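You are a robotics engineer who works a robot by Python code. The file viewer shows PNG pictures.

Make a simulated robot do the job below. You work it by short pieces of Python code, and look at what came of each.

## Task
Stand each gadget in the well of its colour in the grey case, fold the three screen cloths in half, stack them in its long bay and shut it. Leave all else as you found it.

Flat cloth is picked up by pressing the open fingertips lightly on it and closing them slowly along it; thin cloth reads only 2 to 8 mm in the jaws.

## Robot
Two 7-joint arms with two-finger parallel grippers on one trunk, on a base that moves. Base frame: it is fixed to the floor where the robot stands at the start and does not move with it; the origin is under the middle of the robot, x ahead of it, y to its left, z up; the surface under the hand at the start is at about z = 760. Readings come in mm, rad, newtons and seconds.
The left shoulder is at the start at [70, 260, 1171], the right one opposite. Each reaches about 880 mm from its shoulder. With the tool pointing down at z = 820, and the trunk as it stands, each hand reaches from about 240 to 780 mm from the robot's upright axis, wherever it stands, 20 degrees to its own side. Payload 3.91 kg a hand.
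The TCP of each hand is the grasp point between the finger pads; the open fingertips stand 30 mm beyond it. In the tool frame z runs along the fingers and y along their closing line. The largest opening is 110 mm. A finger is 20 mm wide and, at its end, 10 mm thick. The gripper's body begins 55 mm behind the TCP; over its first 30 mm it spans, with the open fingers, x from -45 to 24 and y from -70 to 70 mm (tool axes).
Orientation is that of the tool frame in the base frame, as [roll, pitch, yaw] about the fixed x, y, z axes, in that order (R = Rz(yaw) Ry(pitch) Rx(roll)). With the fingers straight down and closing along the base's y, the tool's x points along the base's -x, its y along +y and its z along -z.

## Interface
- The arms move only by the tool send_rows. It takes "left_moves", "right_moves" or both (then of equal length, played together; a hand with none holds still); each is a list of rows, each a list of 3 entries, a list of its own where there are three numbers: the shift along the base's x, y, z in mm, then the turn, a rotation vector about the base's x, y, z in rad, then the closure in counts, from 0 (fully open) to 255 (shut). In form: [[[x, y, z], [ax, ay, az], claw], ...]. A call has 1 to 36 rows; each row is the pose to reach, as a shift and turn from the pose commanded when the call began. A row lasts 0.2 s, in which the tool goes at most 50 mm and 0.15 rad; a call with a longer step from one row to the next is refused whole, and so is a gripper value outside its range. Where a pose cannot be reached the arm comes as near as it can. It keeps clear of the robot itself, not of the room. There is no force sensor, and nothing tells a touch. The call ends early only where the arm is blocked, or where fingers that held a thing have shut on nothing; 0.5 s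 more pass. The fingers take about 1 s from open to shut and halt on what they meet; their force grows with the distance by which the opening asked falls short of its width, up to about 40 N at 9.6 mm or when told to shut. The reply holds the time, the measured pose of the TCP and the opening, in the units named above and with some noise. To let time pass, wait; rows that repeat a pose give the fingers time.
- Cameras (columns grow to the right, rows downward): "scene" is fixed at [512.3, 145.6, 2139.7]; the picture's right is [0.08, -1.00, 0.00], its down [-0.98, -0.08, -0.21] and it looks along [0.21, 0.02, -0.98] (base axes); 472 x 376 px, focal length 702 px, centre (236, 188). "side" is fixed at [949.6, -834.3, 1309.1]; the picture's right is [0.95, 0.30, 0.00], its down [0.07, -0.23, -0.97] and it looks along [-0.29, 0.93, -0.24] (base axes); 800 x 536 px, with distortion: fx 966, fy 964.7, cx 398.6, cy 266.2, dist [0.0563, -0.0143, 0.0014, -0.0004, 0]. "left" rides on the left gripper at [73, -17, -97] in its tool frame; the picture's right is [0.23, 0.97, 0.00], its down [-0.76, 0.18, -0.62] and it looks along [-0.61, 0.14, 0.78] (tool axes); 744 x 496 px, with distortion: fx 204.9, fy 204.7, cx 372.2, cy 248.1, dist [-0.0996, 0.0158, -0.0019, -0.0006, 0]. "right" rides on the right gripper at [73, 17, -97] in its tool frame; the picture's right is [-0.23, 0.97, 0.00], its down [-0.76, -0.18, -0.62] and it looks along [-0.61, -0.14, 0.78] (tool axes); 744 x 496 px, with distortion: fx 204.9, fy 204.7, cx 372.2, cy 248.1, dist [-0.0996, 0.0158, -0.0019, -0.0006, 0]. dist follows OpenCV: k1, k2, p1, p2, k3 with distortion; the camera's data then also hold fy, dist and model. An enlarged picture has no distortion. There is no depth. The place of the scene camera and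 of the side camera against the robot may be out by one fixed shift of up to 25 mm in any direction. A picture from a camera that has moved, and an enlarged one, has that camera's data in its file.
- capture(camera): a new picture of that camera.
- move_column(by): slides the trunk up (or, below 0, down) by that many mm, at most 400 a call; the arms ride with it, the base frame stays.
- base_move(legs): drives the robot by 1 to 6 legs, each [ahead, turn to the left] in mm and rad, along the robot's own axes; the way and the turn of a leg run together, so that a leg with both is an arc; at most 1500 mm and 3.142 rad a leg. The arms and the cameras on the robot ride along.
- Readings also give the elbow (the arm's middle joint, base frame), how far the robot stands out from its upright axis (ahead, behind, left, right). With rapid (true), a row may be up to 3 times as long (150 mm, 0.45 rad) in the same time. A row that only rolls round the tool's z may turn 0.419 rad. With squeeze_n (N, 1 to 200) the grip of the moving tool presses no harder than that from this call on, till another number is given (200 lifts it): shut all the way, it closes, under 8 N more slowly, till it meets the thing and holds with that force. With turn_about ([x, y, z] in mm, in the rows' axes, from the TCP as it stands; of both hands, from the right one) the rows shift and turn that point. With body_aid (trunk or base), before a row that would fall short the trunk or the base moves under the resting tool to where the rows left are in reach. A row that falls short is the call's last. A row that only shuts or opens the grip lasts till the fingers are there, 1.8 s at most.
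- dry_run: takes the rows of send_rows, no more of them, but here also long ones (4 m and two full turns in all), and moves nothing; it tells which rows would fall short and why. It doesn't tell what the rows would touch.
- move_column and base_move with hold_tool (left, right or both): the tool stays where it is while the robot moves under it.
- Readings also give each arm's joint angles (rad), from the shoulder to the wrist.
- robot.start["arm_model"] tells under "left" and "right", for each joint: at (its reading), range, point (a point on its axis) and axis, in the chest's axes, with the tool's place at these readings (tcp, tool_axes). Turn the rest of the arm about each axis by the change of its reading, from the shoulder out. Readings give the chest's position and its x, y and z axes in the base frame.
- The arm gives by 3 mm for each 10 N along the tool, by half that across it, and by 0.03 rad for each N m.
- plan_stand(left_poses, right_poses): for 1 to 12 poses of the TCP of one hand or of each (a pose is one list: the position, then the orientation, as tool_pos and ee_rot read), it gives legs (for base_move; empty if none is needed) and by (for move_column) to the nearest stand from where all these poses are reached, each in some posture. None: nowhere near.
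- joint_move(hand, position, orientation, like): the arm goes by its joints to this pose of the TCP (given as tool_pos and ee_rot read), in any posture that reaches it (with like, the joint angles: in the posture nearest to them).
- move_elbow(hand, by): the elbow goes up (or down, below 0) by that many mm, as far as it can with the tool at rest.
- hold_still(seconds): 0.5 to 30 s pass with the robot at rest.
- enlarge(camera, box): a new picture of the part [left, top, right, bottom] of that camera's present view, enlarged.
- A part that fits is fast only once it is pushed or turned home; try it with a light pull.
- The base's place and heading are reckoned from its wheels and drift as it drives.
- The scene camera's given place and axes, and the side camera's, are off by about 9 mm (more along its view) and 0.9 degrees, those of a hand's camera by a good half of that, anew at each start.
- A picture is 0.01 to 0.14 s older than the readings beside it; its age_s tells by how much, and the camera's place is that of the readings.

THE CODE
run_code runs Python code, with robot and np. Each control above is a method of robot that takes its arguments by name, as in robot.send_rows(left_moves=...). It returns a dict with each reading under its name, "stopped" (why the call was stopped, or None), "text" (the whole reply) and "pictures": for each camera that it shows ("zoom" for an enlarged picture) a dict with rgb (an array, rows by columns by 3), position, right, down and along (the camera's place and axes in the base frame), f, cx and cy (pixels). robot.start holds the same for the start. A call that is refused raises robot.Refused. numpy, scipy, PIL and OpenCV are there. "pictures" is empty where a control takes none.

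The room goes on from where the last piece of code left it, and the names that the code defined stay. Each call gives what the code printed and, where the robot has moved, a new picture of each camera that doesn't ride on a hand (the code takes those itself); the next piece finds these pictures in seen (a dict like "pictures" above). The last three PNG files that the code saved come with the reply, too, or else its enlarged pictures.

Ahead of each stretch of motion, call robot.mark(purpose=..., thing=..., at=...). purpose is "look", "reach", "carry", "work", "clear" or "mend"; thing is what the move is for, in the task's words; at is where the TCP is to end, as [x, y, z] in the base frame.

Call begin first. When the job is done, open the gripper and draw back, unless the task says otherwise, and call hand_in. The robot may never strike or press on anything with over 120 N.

Request:
begin()

```text
The code runs in /workdir/runs/start0.
time_s: 0.0
left_tool_pos: [504.4, 378.3, 1107.7]
left_ee_rot: [-3.142, 0.0, -3.142]
left_opening: 110.0
left_joint angles: [2.457, 0.688, -2.368, 1.752, -1.306, 0.606, 2.447]
left_elbow: [281.0, 483.1, 1394.0]
right_tool_pos: [522.4, -67.7, 1218.6]
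right_ee_rot: [3.14, 0.002, 3.14]
right_opening: 110.0
right_joint angles: [2.669, -0.094, -2.56, 1.489, -0.466, 1.161, -3.009]
right_elbow: [264.0, -208.0, 1493.0]
trunk travel left (down, up): [-681.0, 259.0]
robot x, y, heading: [-3.7, 1.3, -0.004]
stands out: [570.0, 280.0, 570.0, 320.0]
chest position: [0.2, 0.2, 1170.4]
chest axes: [[1.0, 0.0, -0.0002], [0.0, 1.0, -0.0002], [0.0002, 0.0002, 1.0]]
at 0 s; pictures: scene, side
```

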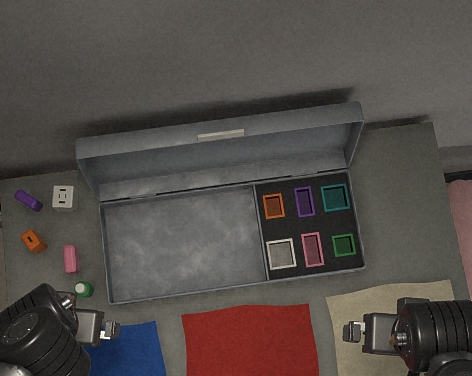

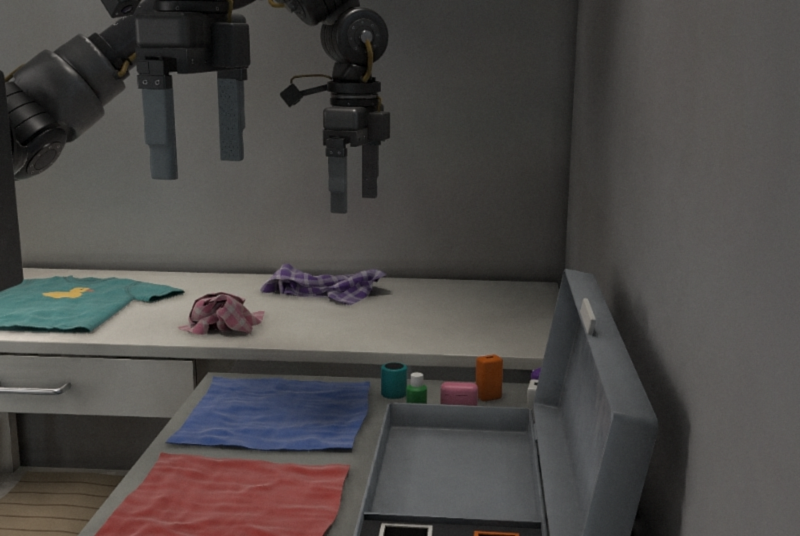

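```python
from PIL import Image
import pickle, json
print(robot.start.keys())
print(robot.start['text'])
print(json.dumps(robot.start['arm_model'],default=str))
for k,p in robot.start['pictures'].items():
    print(k,{a:b for a,b in p.items() if a!='rgb'})
def save(p,name,scale=1):
    im=Image.fromarray(p['rgb'])
    if scale!=1: im=im.resize((int(im.width*scale),int(im.height*scale)),Image.LANCZOS)
    im.save(name)
L0=robot.capture('left'); print(L0['text']); L0=list(L0['pictures'].values())[0]
R0=robot.capture('right'); R0=list(R0['pictures'].values())[0]
print({a:b for a,b in L0.items() if a!='rgb'})
save(robot.start['pictures']['scene'],'s.png',3)
save(L0,'l.png',2);save(R0,'r.png',2)
```

```text
dict_keys(['stopped', 'text', 'time_s', 'left_tool_pos', 'left_ee_rot', 'left_opening', 'left_joint angles', 'left_elbow', 'right_tool_pos', 'right_ee_rot', 'right_opening', 'right_joint angles', 'right_elbow', 'trunk travel left (down, up)', 'robot x, y, heading', 'stands out', 'chest position', 'chest axes', 'pictures', 'arm_model'])
time_s: 0.0
left_tool_pos: [504.4, 378.3, 1107.7]
left_ee_rot: [-3.142, 0.0, -3.142]
left_opening: 110.0
left_joint angles: [2.457, 0.688, -2.368, 1.752, -1.306, 0.606, 2.447]
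left_elbow: [281.0, 483.1, 1394.0]
right_tool_pos: [522.4, -67.7, 1218.6]
right_ee_rot: [3.14, 0.002, 3.14]
right_opening: 110.0
right_joint angles: [2.669, -0.094, -2.56, 1.489, -0.466, 1.161, -3.009]
right_elbow: [264.0, -208.0, 1493.0]
trunk travel left (down, up): [-681.0, 259.0]
robot x, y, heading: [-3.7, 1.3, -0.004]
stands out: [570.0, 280.0, 570.0, 320.0]
chest position: [0.2, 0.2, 1170.4]
chest axes: [[1.0, 0.0, -0.0002], [0.0, 1.0, -0.0002], [0.0002, 0.0002, 1.0]]
{"left": {"at": [2.4576, 0.68679, -2.36841, 1.75266, -1.30586, 0.60633, 2.4473], "range": [[-1.15192, 2.96706], [-0.40143, 2.56563], [-2.56563, 2.56563], [0.03491, 2.51327], [-1.46608, 1.46608], [-2.00713, 2.00713], [-3.00197, 3.00197]], "point": [[69.8, 187.6, 0.1], [69.8, 259.9, 0.1], [125.2, 331.9, 68.2], [280.5, 483.1, 223.6], [470.1, 349.5, 191.3], [504.0, 377.8, 127.6], [504.0, 377.8, 72.6]], "axis": [[0.0, -1.0, -0.0002], [-0.7752, -0.0001, 0.6317], [-0.4885, -0.634, -0.5996], [0.2548, 0.5536, -0.7929], [-0.6313, -0.5259, -0.57], [-0.6402, 0.7682, 0.0003], [0.0, -0.0004, 1.0]], "slides": [false, false, false, false, false, false, false], "tcp": [504.0, 377.9, -62.4], "tool_axes": [[-1.0, -0.0004, 0.0], [-0.0004, 1.0, 0.0004], [0.0, 0.0004, -1.0]]}, "right": {"at": [2.66931, -0.09442, -2.56005, 1.48911, -0.46618, 1.16117, -3.00912], "range": [[-1.15192, 2.96706], [-0.40143, 2.56563], [-2.56563, 2.56563], [0.03491, 2.51327], [-1.46608, 1.46608], [-2.00713, 2.00713], [-3.00197, 3.00197]], "point": [[69.8, -188.0, 0.0], [69.8, -260.4, 0.0], [121.2, -249.7, 100.7], [263.5, -207.8, 322.3], [450.9, -78.0, 269.1], [521.5, -68.7, 238.4], [521.6, -68.5, 183.4]], "axis": [[0.0, -1.0, -0.0002], [0.8906, 0.0001, -0.4548], [0.4528, 0.0941, 0.8866], [-0.5251, 0.8318, 0.1799], [0.3925, 0.0491, 0.9184], [-0.1297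, 0.9916, 0.0024], [0.0026, 0.0027, -1.0]], "slides": [false, false, false, false, false, false, false], "tcp": [522.0, -68.2, 48.4], "tool_axes": [[-1.0, 0.0025, -0.0026], [0.0025, 1.0, 0.0027], [0.0026, 0.0027, -1.0]]}}
scene {'position': array([ 512.3,  145.6, 2139.7]), 'right': array([ 0.079 , -0.9969,  0.    ]), 'down': array([-0.9755, -0.0773, -0.2061]), 'along': array([ 0.2054,  0.0163, -0.9785]), 'f': 701.6, 'cx': 236.0, 'cy': 188.0, 'age_s': 0.117}
right {'position': array([ 448.3,  -51. , 1315.6]), 'right': array([0.2282, 0.9736, 0.0016]), 'down': array([ 0.7607, -0.1793,  0.6239]), 'along': array([ 0.6077, -0.1412, -0.7815]), 'f': 204.9, 'cx': 372.2, 'cy': 248.1, 'fy': 204.7, 'dist': array([-0.0996,  0.0158, -0.0019, -0.0006,  0.    ]), 'model': 'radial', 'age_s': 0.133}
left {'position': array([ 432.7,  361.6, 1204. ]), 'right': array([-2.288e-01,  9.735e-01, -6.000e-04]), 'down': array([0.7622, 0.1794, 0.622 ]), 'along': array([ 0.6055,  0.1419, -0.783 ]), 'f': 204.9, 'cx': 372.2, 'cy': 248.1, 'fy': 204.7, 'dist': array([-0.0996,  0.0158, -0.0019, -0.0006,  0.    ]), 'model': 'radial', 'age_s': 0.129}
side {'position': array([ 949.6, -834.3, 1309.1]), 'right': array([0.954 , 0.2997, 0.    ]), 'down': array([ 0.0732, -0.233 , -0.9697]), 'along': array([-0.2906,  0.9252, -0.2442]), 'f': 966.0, 'cx': 398.6, 'cy': 266.2, 'fy': 964.7, 'dist': array([ 0.0563, -0.0143,  0.0014, -0.0004,  0.    ]), 'model': 'radial', 'age_s': 0.11}
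Traceback (most recent call last):
  File "code1", line 13, in <module>
    L0=robot.capture('left'); print(L0['text']); L0=list(L0['pictures'].values())[0]
TypeError: Robot.__getattr__.<locals>.call() takes 0 positional arguments but 1 was given
at 0 s; pictures: none, as the robot has not moved
```

```python
def cap(c):
    r=robot.capture(camera=c); return list(r['pictures'].values())[0]
def zoom(c,box):
    r=robot.enlarge(camera=c,box=box); return list(r['pictures'].values())[0]
L0=cap('left');R0=cap('right');S0=cap('scene');D0=cap('side')
print({a:b for a,b in L0.items() if a!='rgb'})
save(S0,'s.png',3)
save(L0,'l.png',2);save(R0,'r.png',2)
```

```text
{'position': array([ 432.7,  361.6, 1204. ]), 'right': array([-2.288e-01,  9.735e-01, -6.000e-04]), 'down': array([0.7622, 0.1794, 0.622 ]), 'along': array([ 0.6055,  0.1419, -0.783 ]), 'f': 204.9, 'cx': 372.2, 'cy': 248.1, 'fy': 204.7, 'dist': array([-0.0996,  0.0158, -0.0019, -0.0006,  0.    ]), 'model': 'radial', 'age_s': 0.129}
at 0 s; pictures: s.png, l.png, r.png
```

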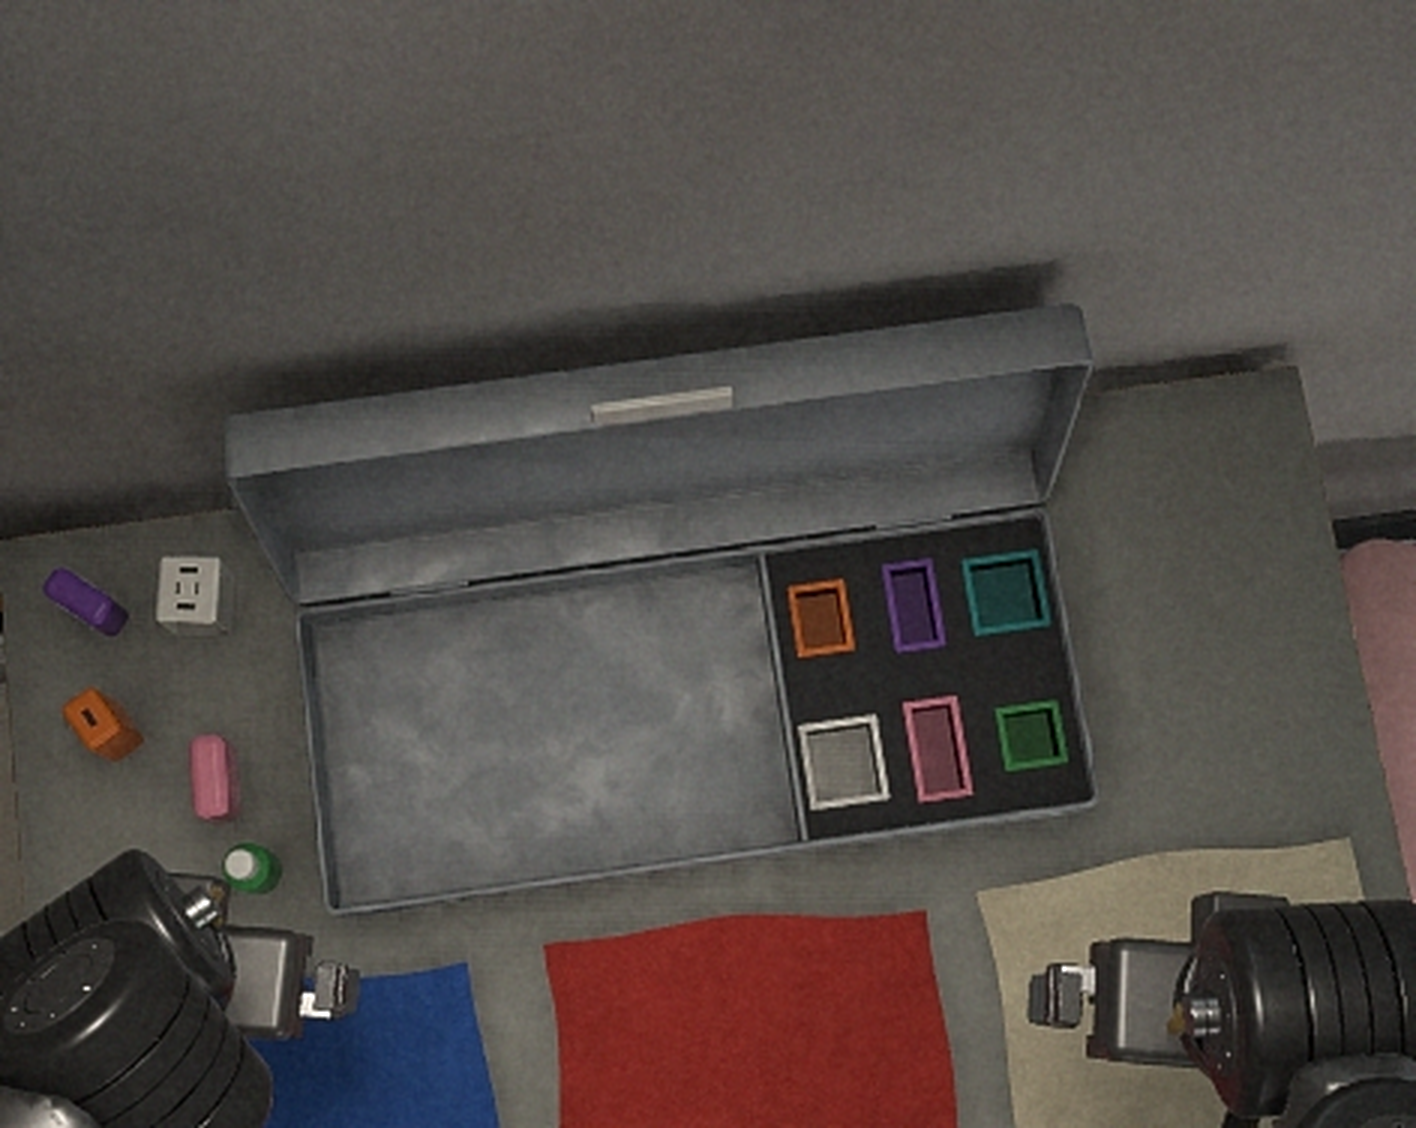

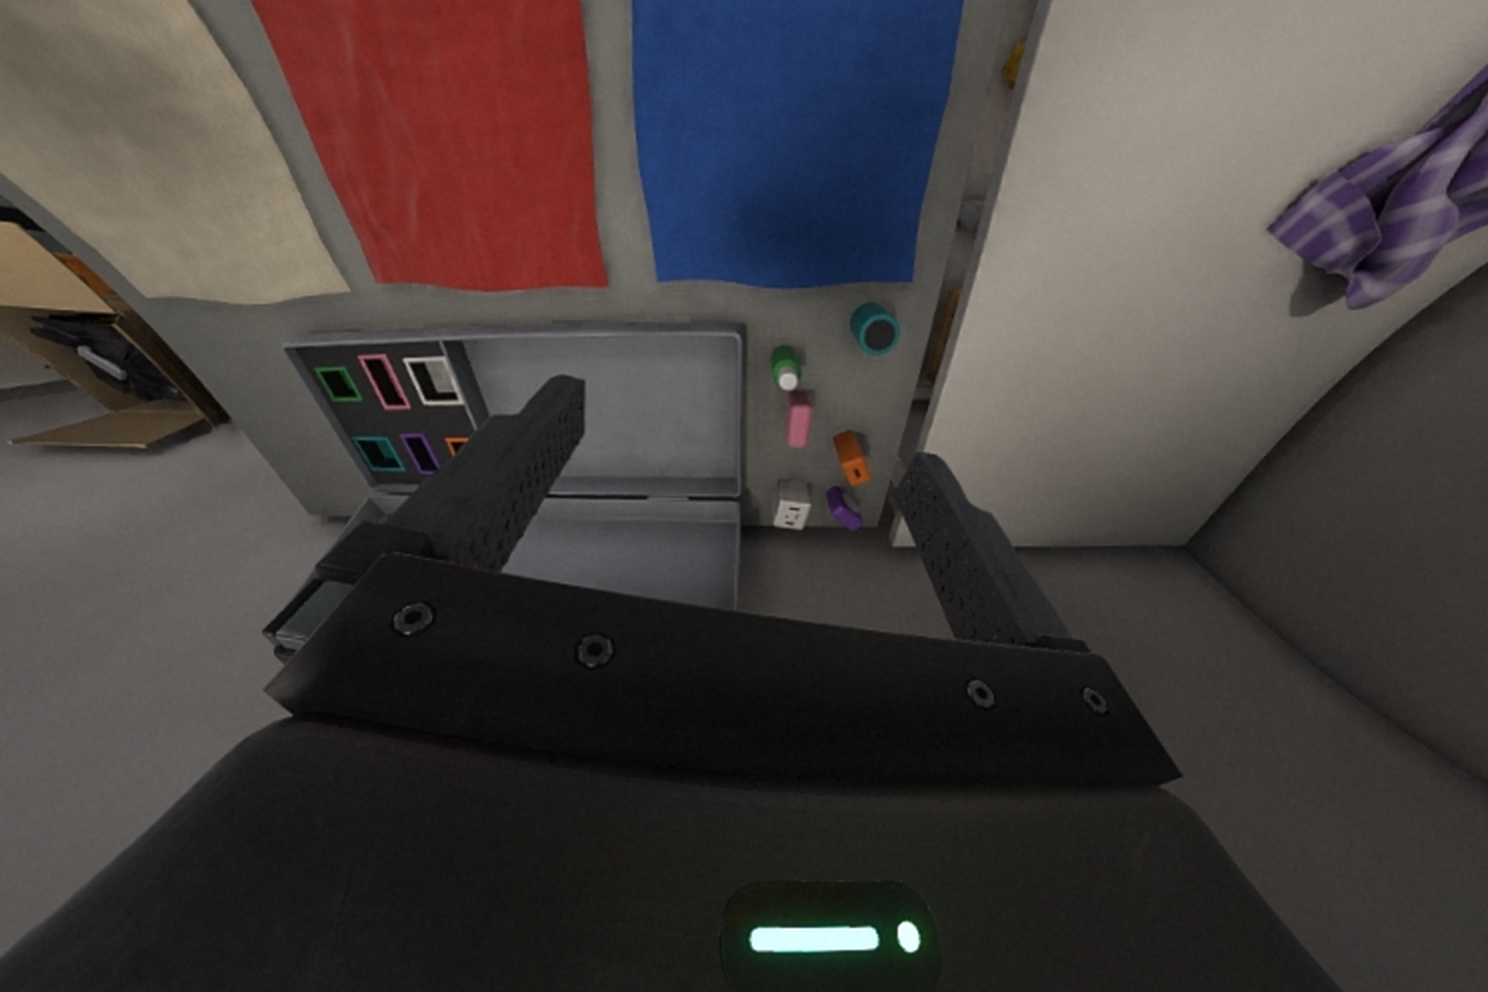

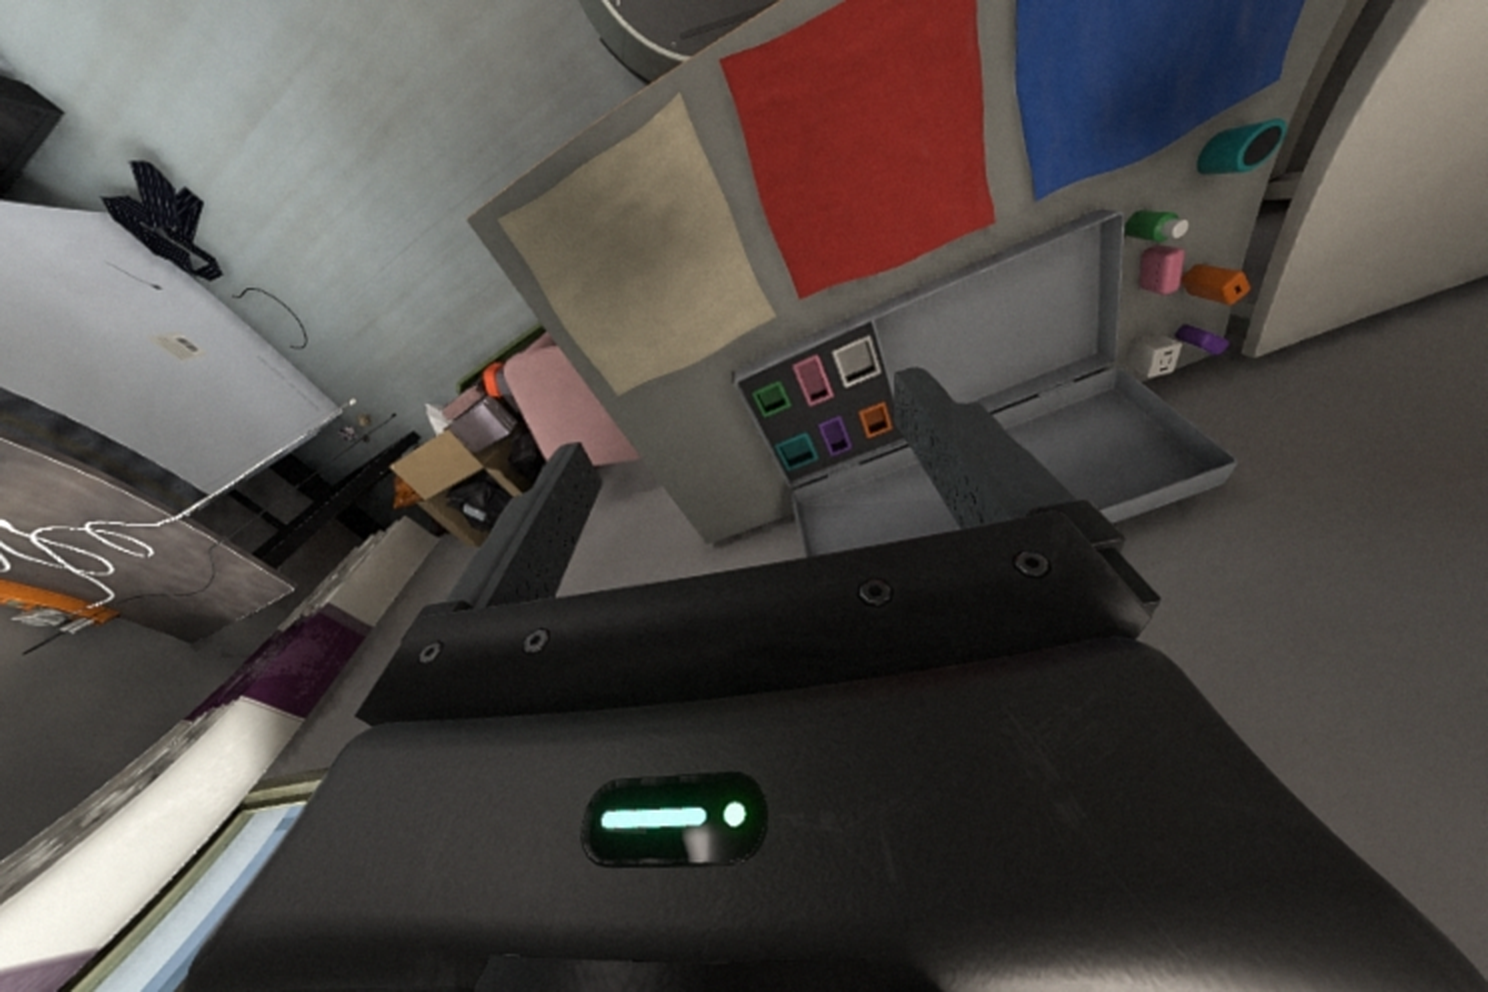

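```python
Zs_g=zoom('scene',[0,170,130,310]); print({a:b for a,b in Zs_g.items() if a!='rgb'},Zs_g['rgb'].shape)
Zd_g=zoom('side',[370,330,570,450]); print({a:b for a,b in Zd_g.items() if a!='rgb'},Zd_g['rgb'].shape)
Zl_g=zoom('left',[350,135,490,275]); print({a:b for a,b in Zl_g.items() if a!='rgb'},Zl_g['rgb'].shape)
save(Zs_g,'a.png');save(Zd_g,'b.png');save(Zl_g,'c.png')
```

```text
{'position': array([ 512.3,  145.6, 2139.7]), 'right': array([ 0.079 , -0.9969,  0.    ]), 'down': array([-0.9755, -0.0773, -0.2061]), 'along': array([ 0.2054,  0.0163, -0.9785]), 'f': 1884.4, 'cx': 633.8, 'cy': 48.3, 'age_s': 0.117} (376, 472, 3)
{'position': array([ 949.6, -834.3, 1309.1]), 'right': array([0.954 , 0.2997, 0.    ]), 'down': array([ 0.0732, -0.233 , -0.9697]), 'along': array([-0.2906,  0.9252, -0.2442]), 'f': 3870.7, 'cx': 114.5, 'cy': -226.7, 'age_s': 0.11} (538, 800, 3)
{'position': array([ 432.7,  361.6, 1204. ]), 'right': array([-2.288e-01,  9.735e-01, -6.000e-04]), 'down': array([0.7622, 0.1794, 0.622 ]), 'along': array([ 0.6055,  0.1419, -0.783 ]), 'f': 690.1, 'cx': 198.6, 'cy': 405.5, 'age_s': 0.129} (500, 744, 3)
at 0 s; pictures: a.png, b.png, c.png
```

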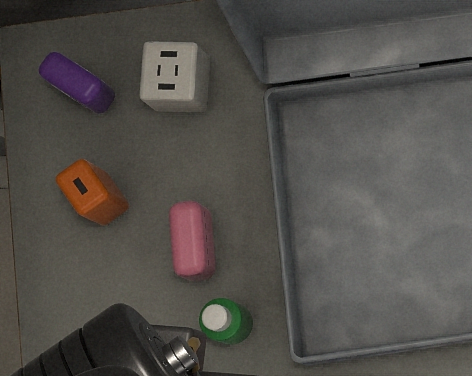

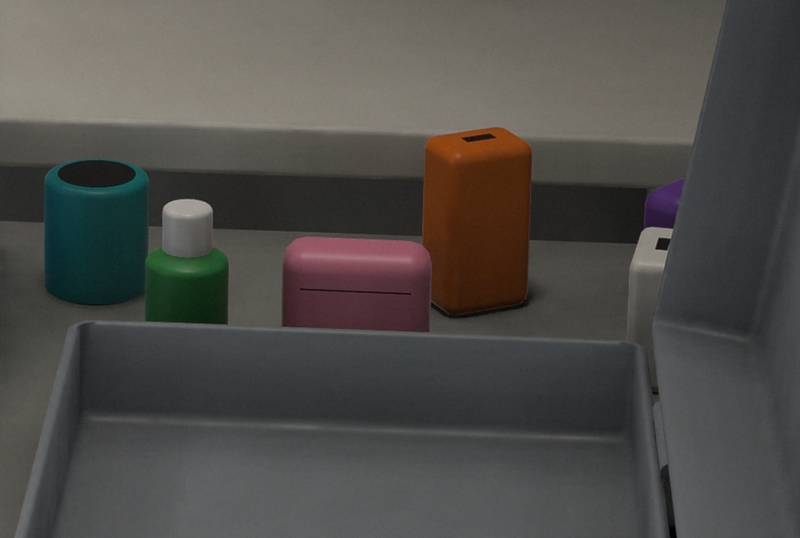

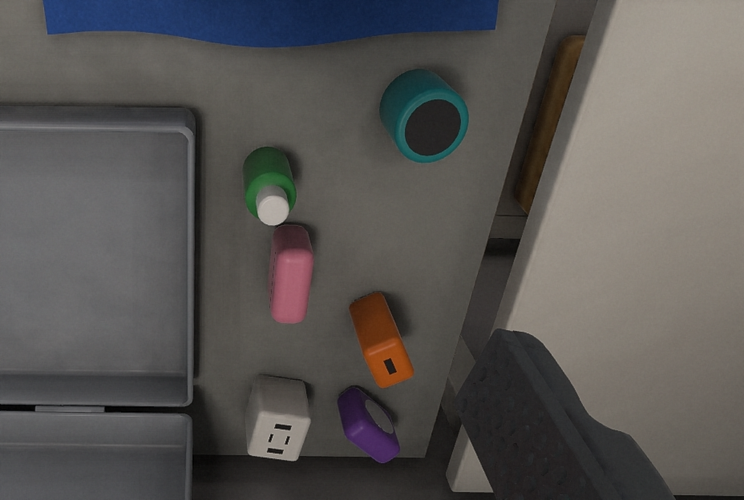

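```python
import cv2
from scipy.spatial.transform import Rotation as Rot
from scipy.optimize import least_squares
def info(p): return {a:b for a,b in p.items() if a!='rgb'}
Zs_w=zoom('scene',[250,170,375,285])
Zl_w=zoom('left',[135,160,255,255])
Zr_w=zoom('right',[360,150,470,255])
save(Zs_w,'a.png',2);save(Zl_w,'b.png',1.5);save(Zr_w,'c.png',1.5)
for z in (Zs_w,Zl_w,Zr_w): print(info(z),z['rgb'].shape)
```

```text
{'position': array([ 512.3,  145.6, 2139.7]), 'right': array([ 0.079 , -0.9969,  0.    ]), 'down': array([-0.9755, -0.0773, -0.2061]), 'along': array([ 0.2054,  0.0163, -0.9785]), 'f': 2294.0, 'cx': -14.1, 'cy': 58.9, 'age_s': 0.117} (376, 472, 3)
{'position': array([ 432.7,  361.6, 1204. ]), 'right': array([-2.288e-01,  9.735e-01, -6.000e-04]), 'down': array([0.7622, 0.1794, 0.622 ]), 'along': array([ 0.6055,  0.1419, -0.783 ]), 'f': 936.7, 'cx': 1273.4, 'cy': 460.7, 'age_s': 0.129} (500, 744, 3)
{'position': array([ 448.3,  -51. , 1315.6]), 'right': array([0.2282, 0.9736, 0.0016]), 'down': array([ 0.7607, -0.1793,  0.6239]), 'along': array([ 0.6077, -0.1412, -0.7815]), 'f': 934.2, 'cx': 166.9, 'cy': 467.5, 'age_s': 0.133} (500, 744, 3)
at 0 s; pictures: a.png, b.png, c.png
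```

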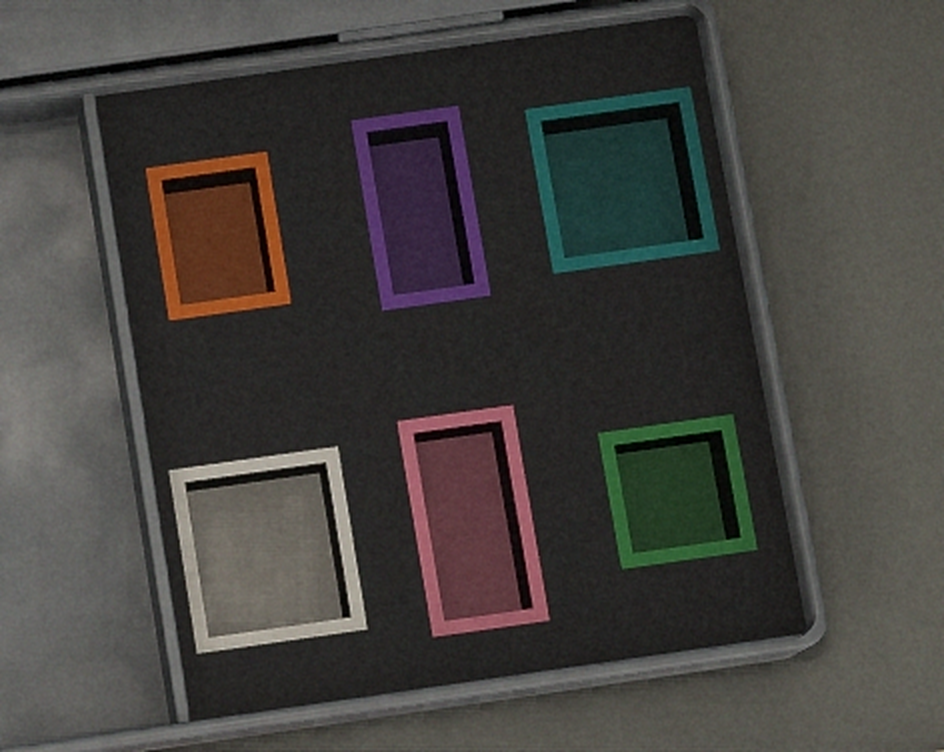

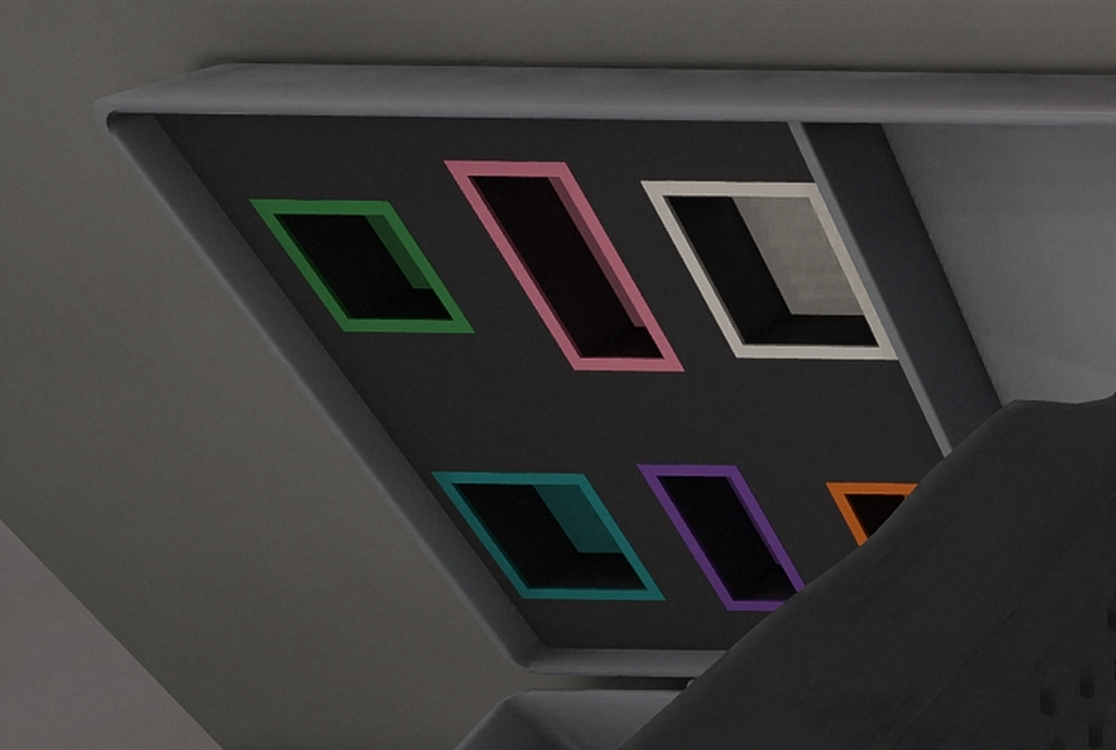

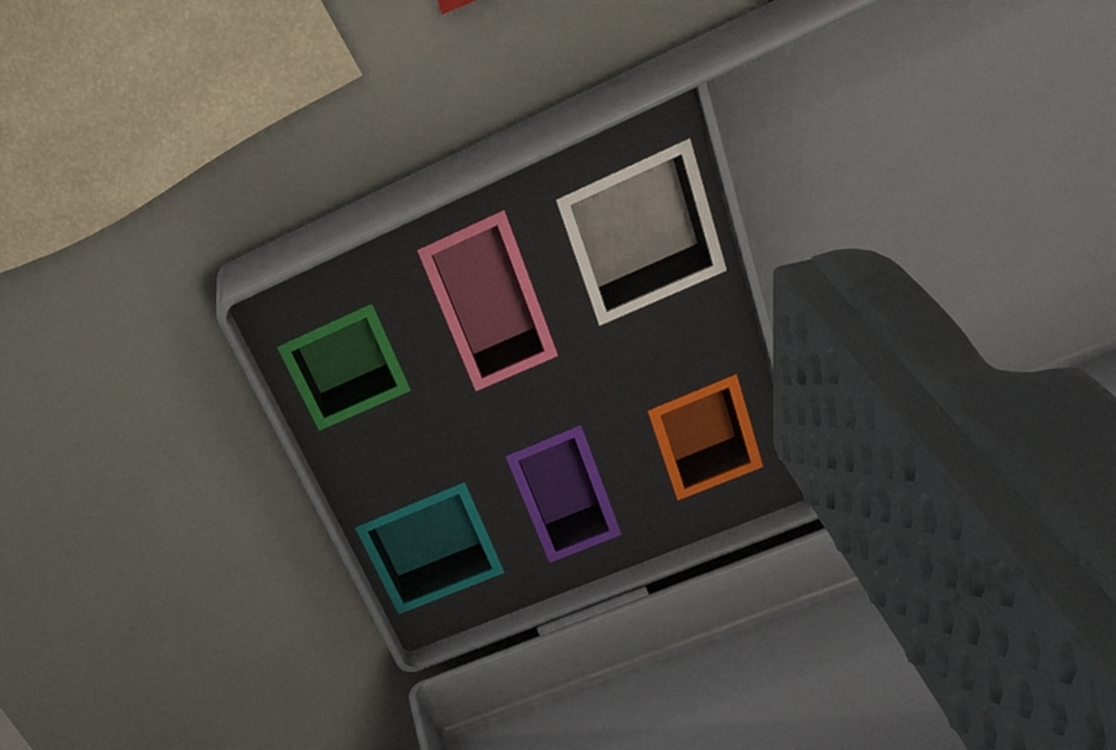

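```python
Zd_fl=zoom('side',[290,120,420,230])
Zd_fr=zoom('side',[120,70,280,195])
Zr_g=zoom('right',[540,45,660,200])
save(Zd_fl,'a.png',1);save(Zd_fr,'b.png',1);save(Zr_g,'c.png',1.5)
def ray(p,u,v):
    x=(u-p['cx'])/p['f']; y=(v-p['cy'])/p.get('fy',p['f'])
    if 'dist' in p and p['dist'] is not None:
        k1,k2,p1,p2,k3=p['dist']; x0,y0=x,y
        for _ in range(60):
            r2=x*x+y*y; rad=1+k1*r2+k2*r2*r2+k3*r2**3
            x=(x0-(2*p1*x*y+p2*(r2+2*x*x)))/rad; y=(y0-(p1*(r2+2*y*y)+2*p2*x*y))/rad
    d=x*p['right']+y*p['down']+p['along']
    return d/np.linalg.norm(d)
def proj(p,X):
    X=np.asarray(X,float); d=X-p['position']
    z=d@p['along']; x=d@p['right']/z; y=d@p['down']/z
    if 'dist' in p and p['dist'] is not None:
        k1,k2,p1,p2,k3=p['dist']; r2=x*x+y*y; rad=1+k1*r2+k2*r2*r2+k3*r2**3
        x,y=x*rad+2*p1*x*y+p2*(r2+2*x*x), y*rad+p1*(r2+2*y*y)+2*p2*x*y
    return np.stack([x*p['f']+p['cx'],y*p.get('fy',p['f'])+p['cy']],-1)
def onz(p,u,v,z):
    d=ray(p,u,v); return p['position']+d*(z-p['position'][2])/d[2]
np.set_printoptions(precision=1,suppress=True,linewidth=150)
st=robot.start
for h,Z in (('left',Zd_fl),('right',Zd_fr)):
    R=Rot.from_euler('xyz',st[h+'_ee_rot']).as_matrix(); t=np.array(st[h+'_tool_pos'])
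    for q in ([10,-65,30],[-10,-65,30],[-10,-55,30],[10,55,30],[-10,55,30],[-10,65,30]):
        print(h,q,proj(Z,t+R@q))
```

```text
left [10, -65, 30] [271.7 426.6]
left [-10, -65, 30] [342.4 430.8]
left [-10, -55, 30] [355.7 424.1]
left [10, 55, 30] [424.2 353. ]
left [-10, 55, 30] [489.8 356.5]
left [-10, 65, 30] [501.  350.9]
right [10, -65, 30] [183.7 438.2]
right [-10, -65, 30] [274.9 442.7]
right [-10, -55, 30] [301.5 435.2]
right [10, 55, 30] [476.6 359.7]
right [-10, 55, 30] [558.6 363.1]
right [-10, 65, 30] [579.2 357.4]
at 0 s; pictures: a.png, b.png, c.png
```

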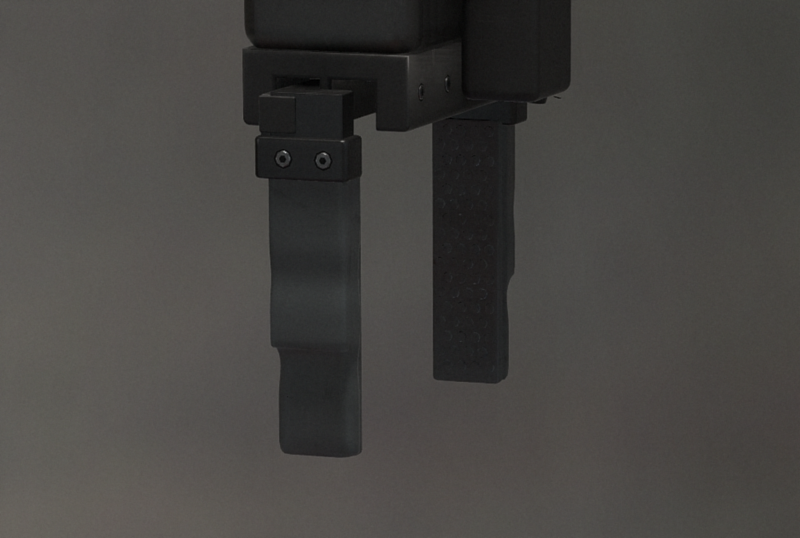

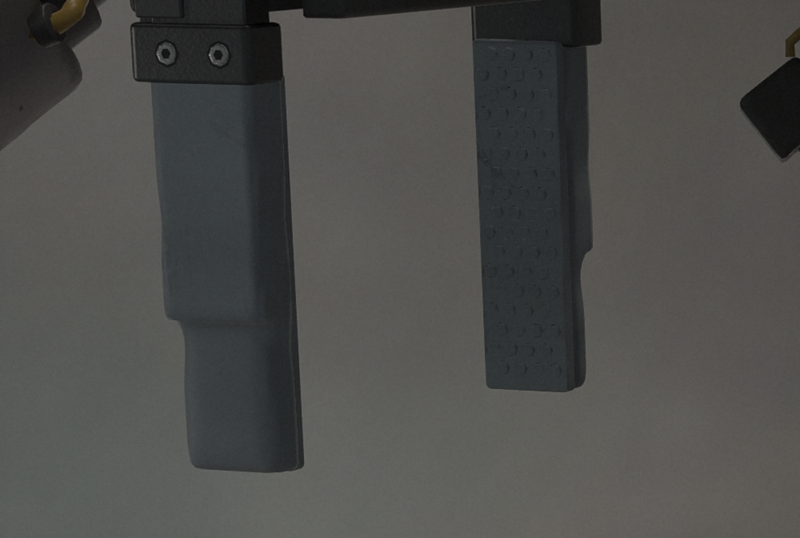

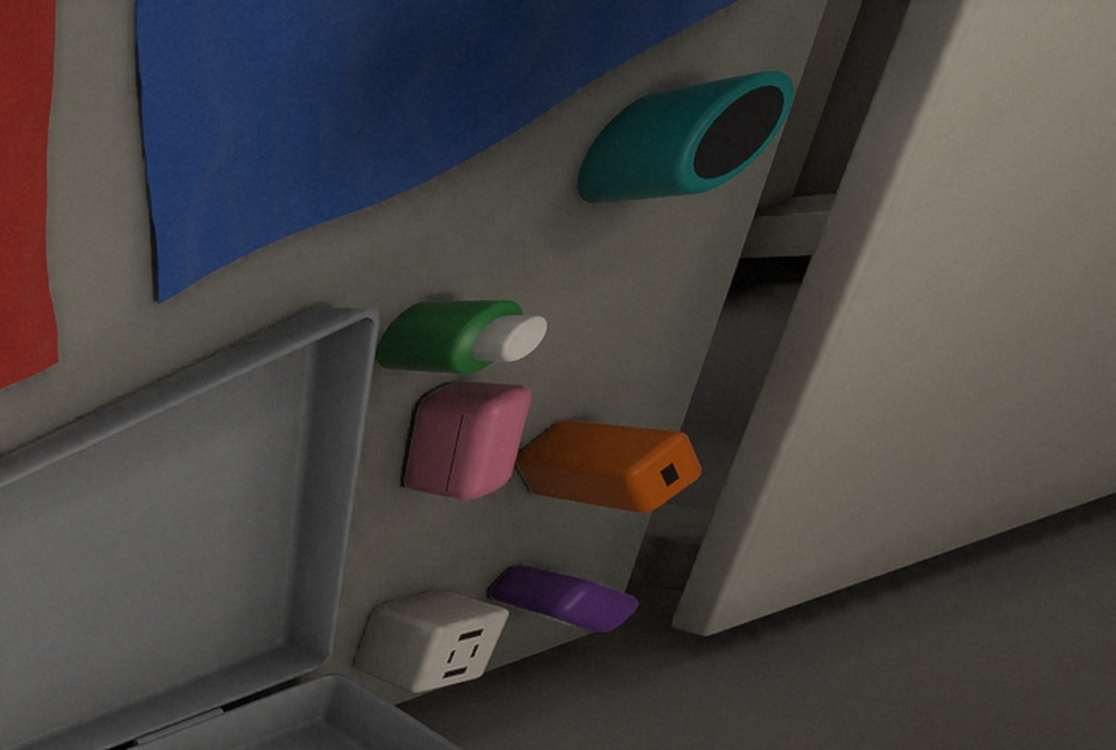

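```python
Zl_f=zoom('left',[260,160,500,280])
Zr_f=zoom('right',[250,160,490,280])
Zd_c=zoom('side',[130,360,400,536])
save(Zl_f,'a.png',2);save(Zr_f,'b.png',2);save(Zd_c,'c.png',1.5)
for h,Z in (('left',Zl_f),('right',Zr_f)):
    R=Rot.from_euler('xyz',st[h+'_ee_rot']).as_matrix(); t=np.array(st[h+'_tool_pos'])
    for q in ([10,-55,30],[-10,-55,30],[10,55,30],[-10,55,30]):
        print(h,q,2*proj(Z,t+R@q))
```

```text
left [10, -55, 30] [218.5 321.5]
left [-10, -55, 30] [219.9 479.9]
left [10, 55, 30] [1149.9  522.1]
left [-10, 55, 30] [1080.   649.6]
right [10, -55, 30] [307.7 530.6]
right [-10, -55, 30] [375.7 656. ]
right [10, 55, 30] [1227.5  337. ]
right [-10, 55, 30] [1225.8  492. ]
at 0 s; pictures: a.png, b.png, c.png
```

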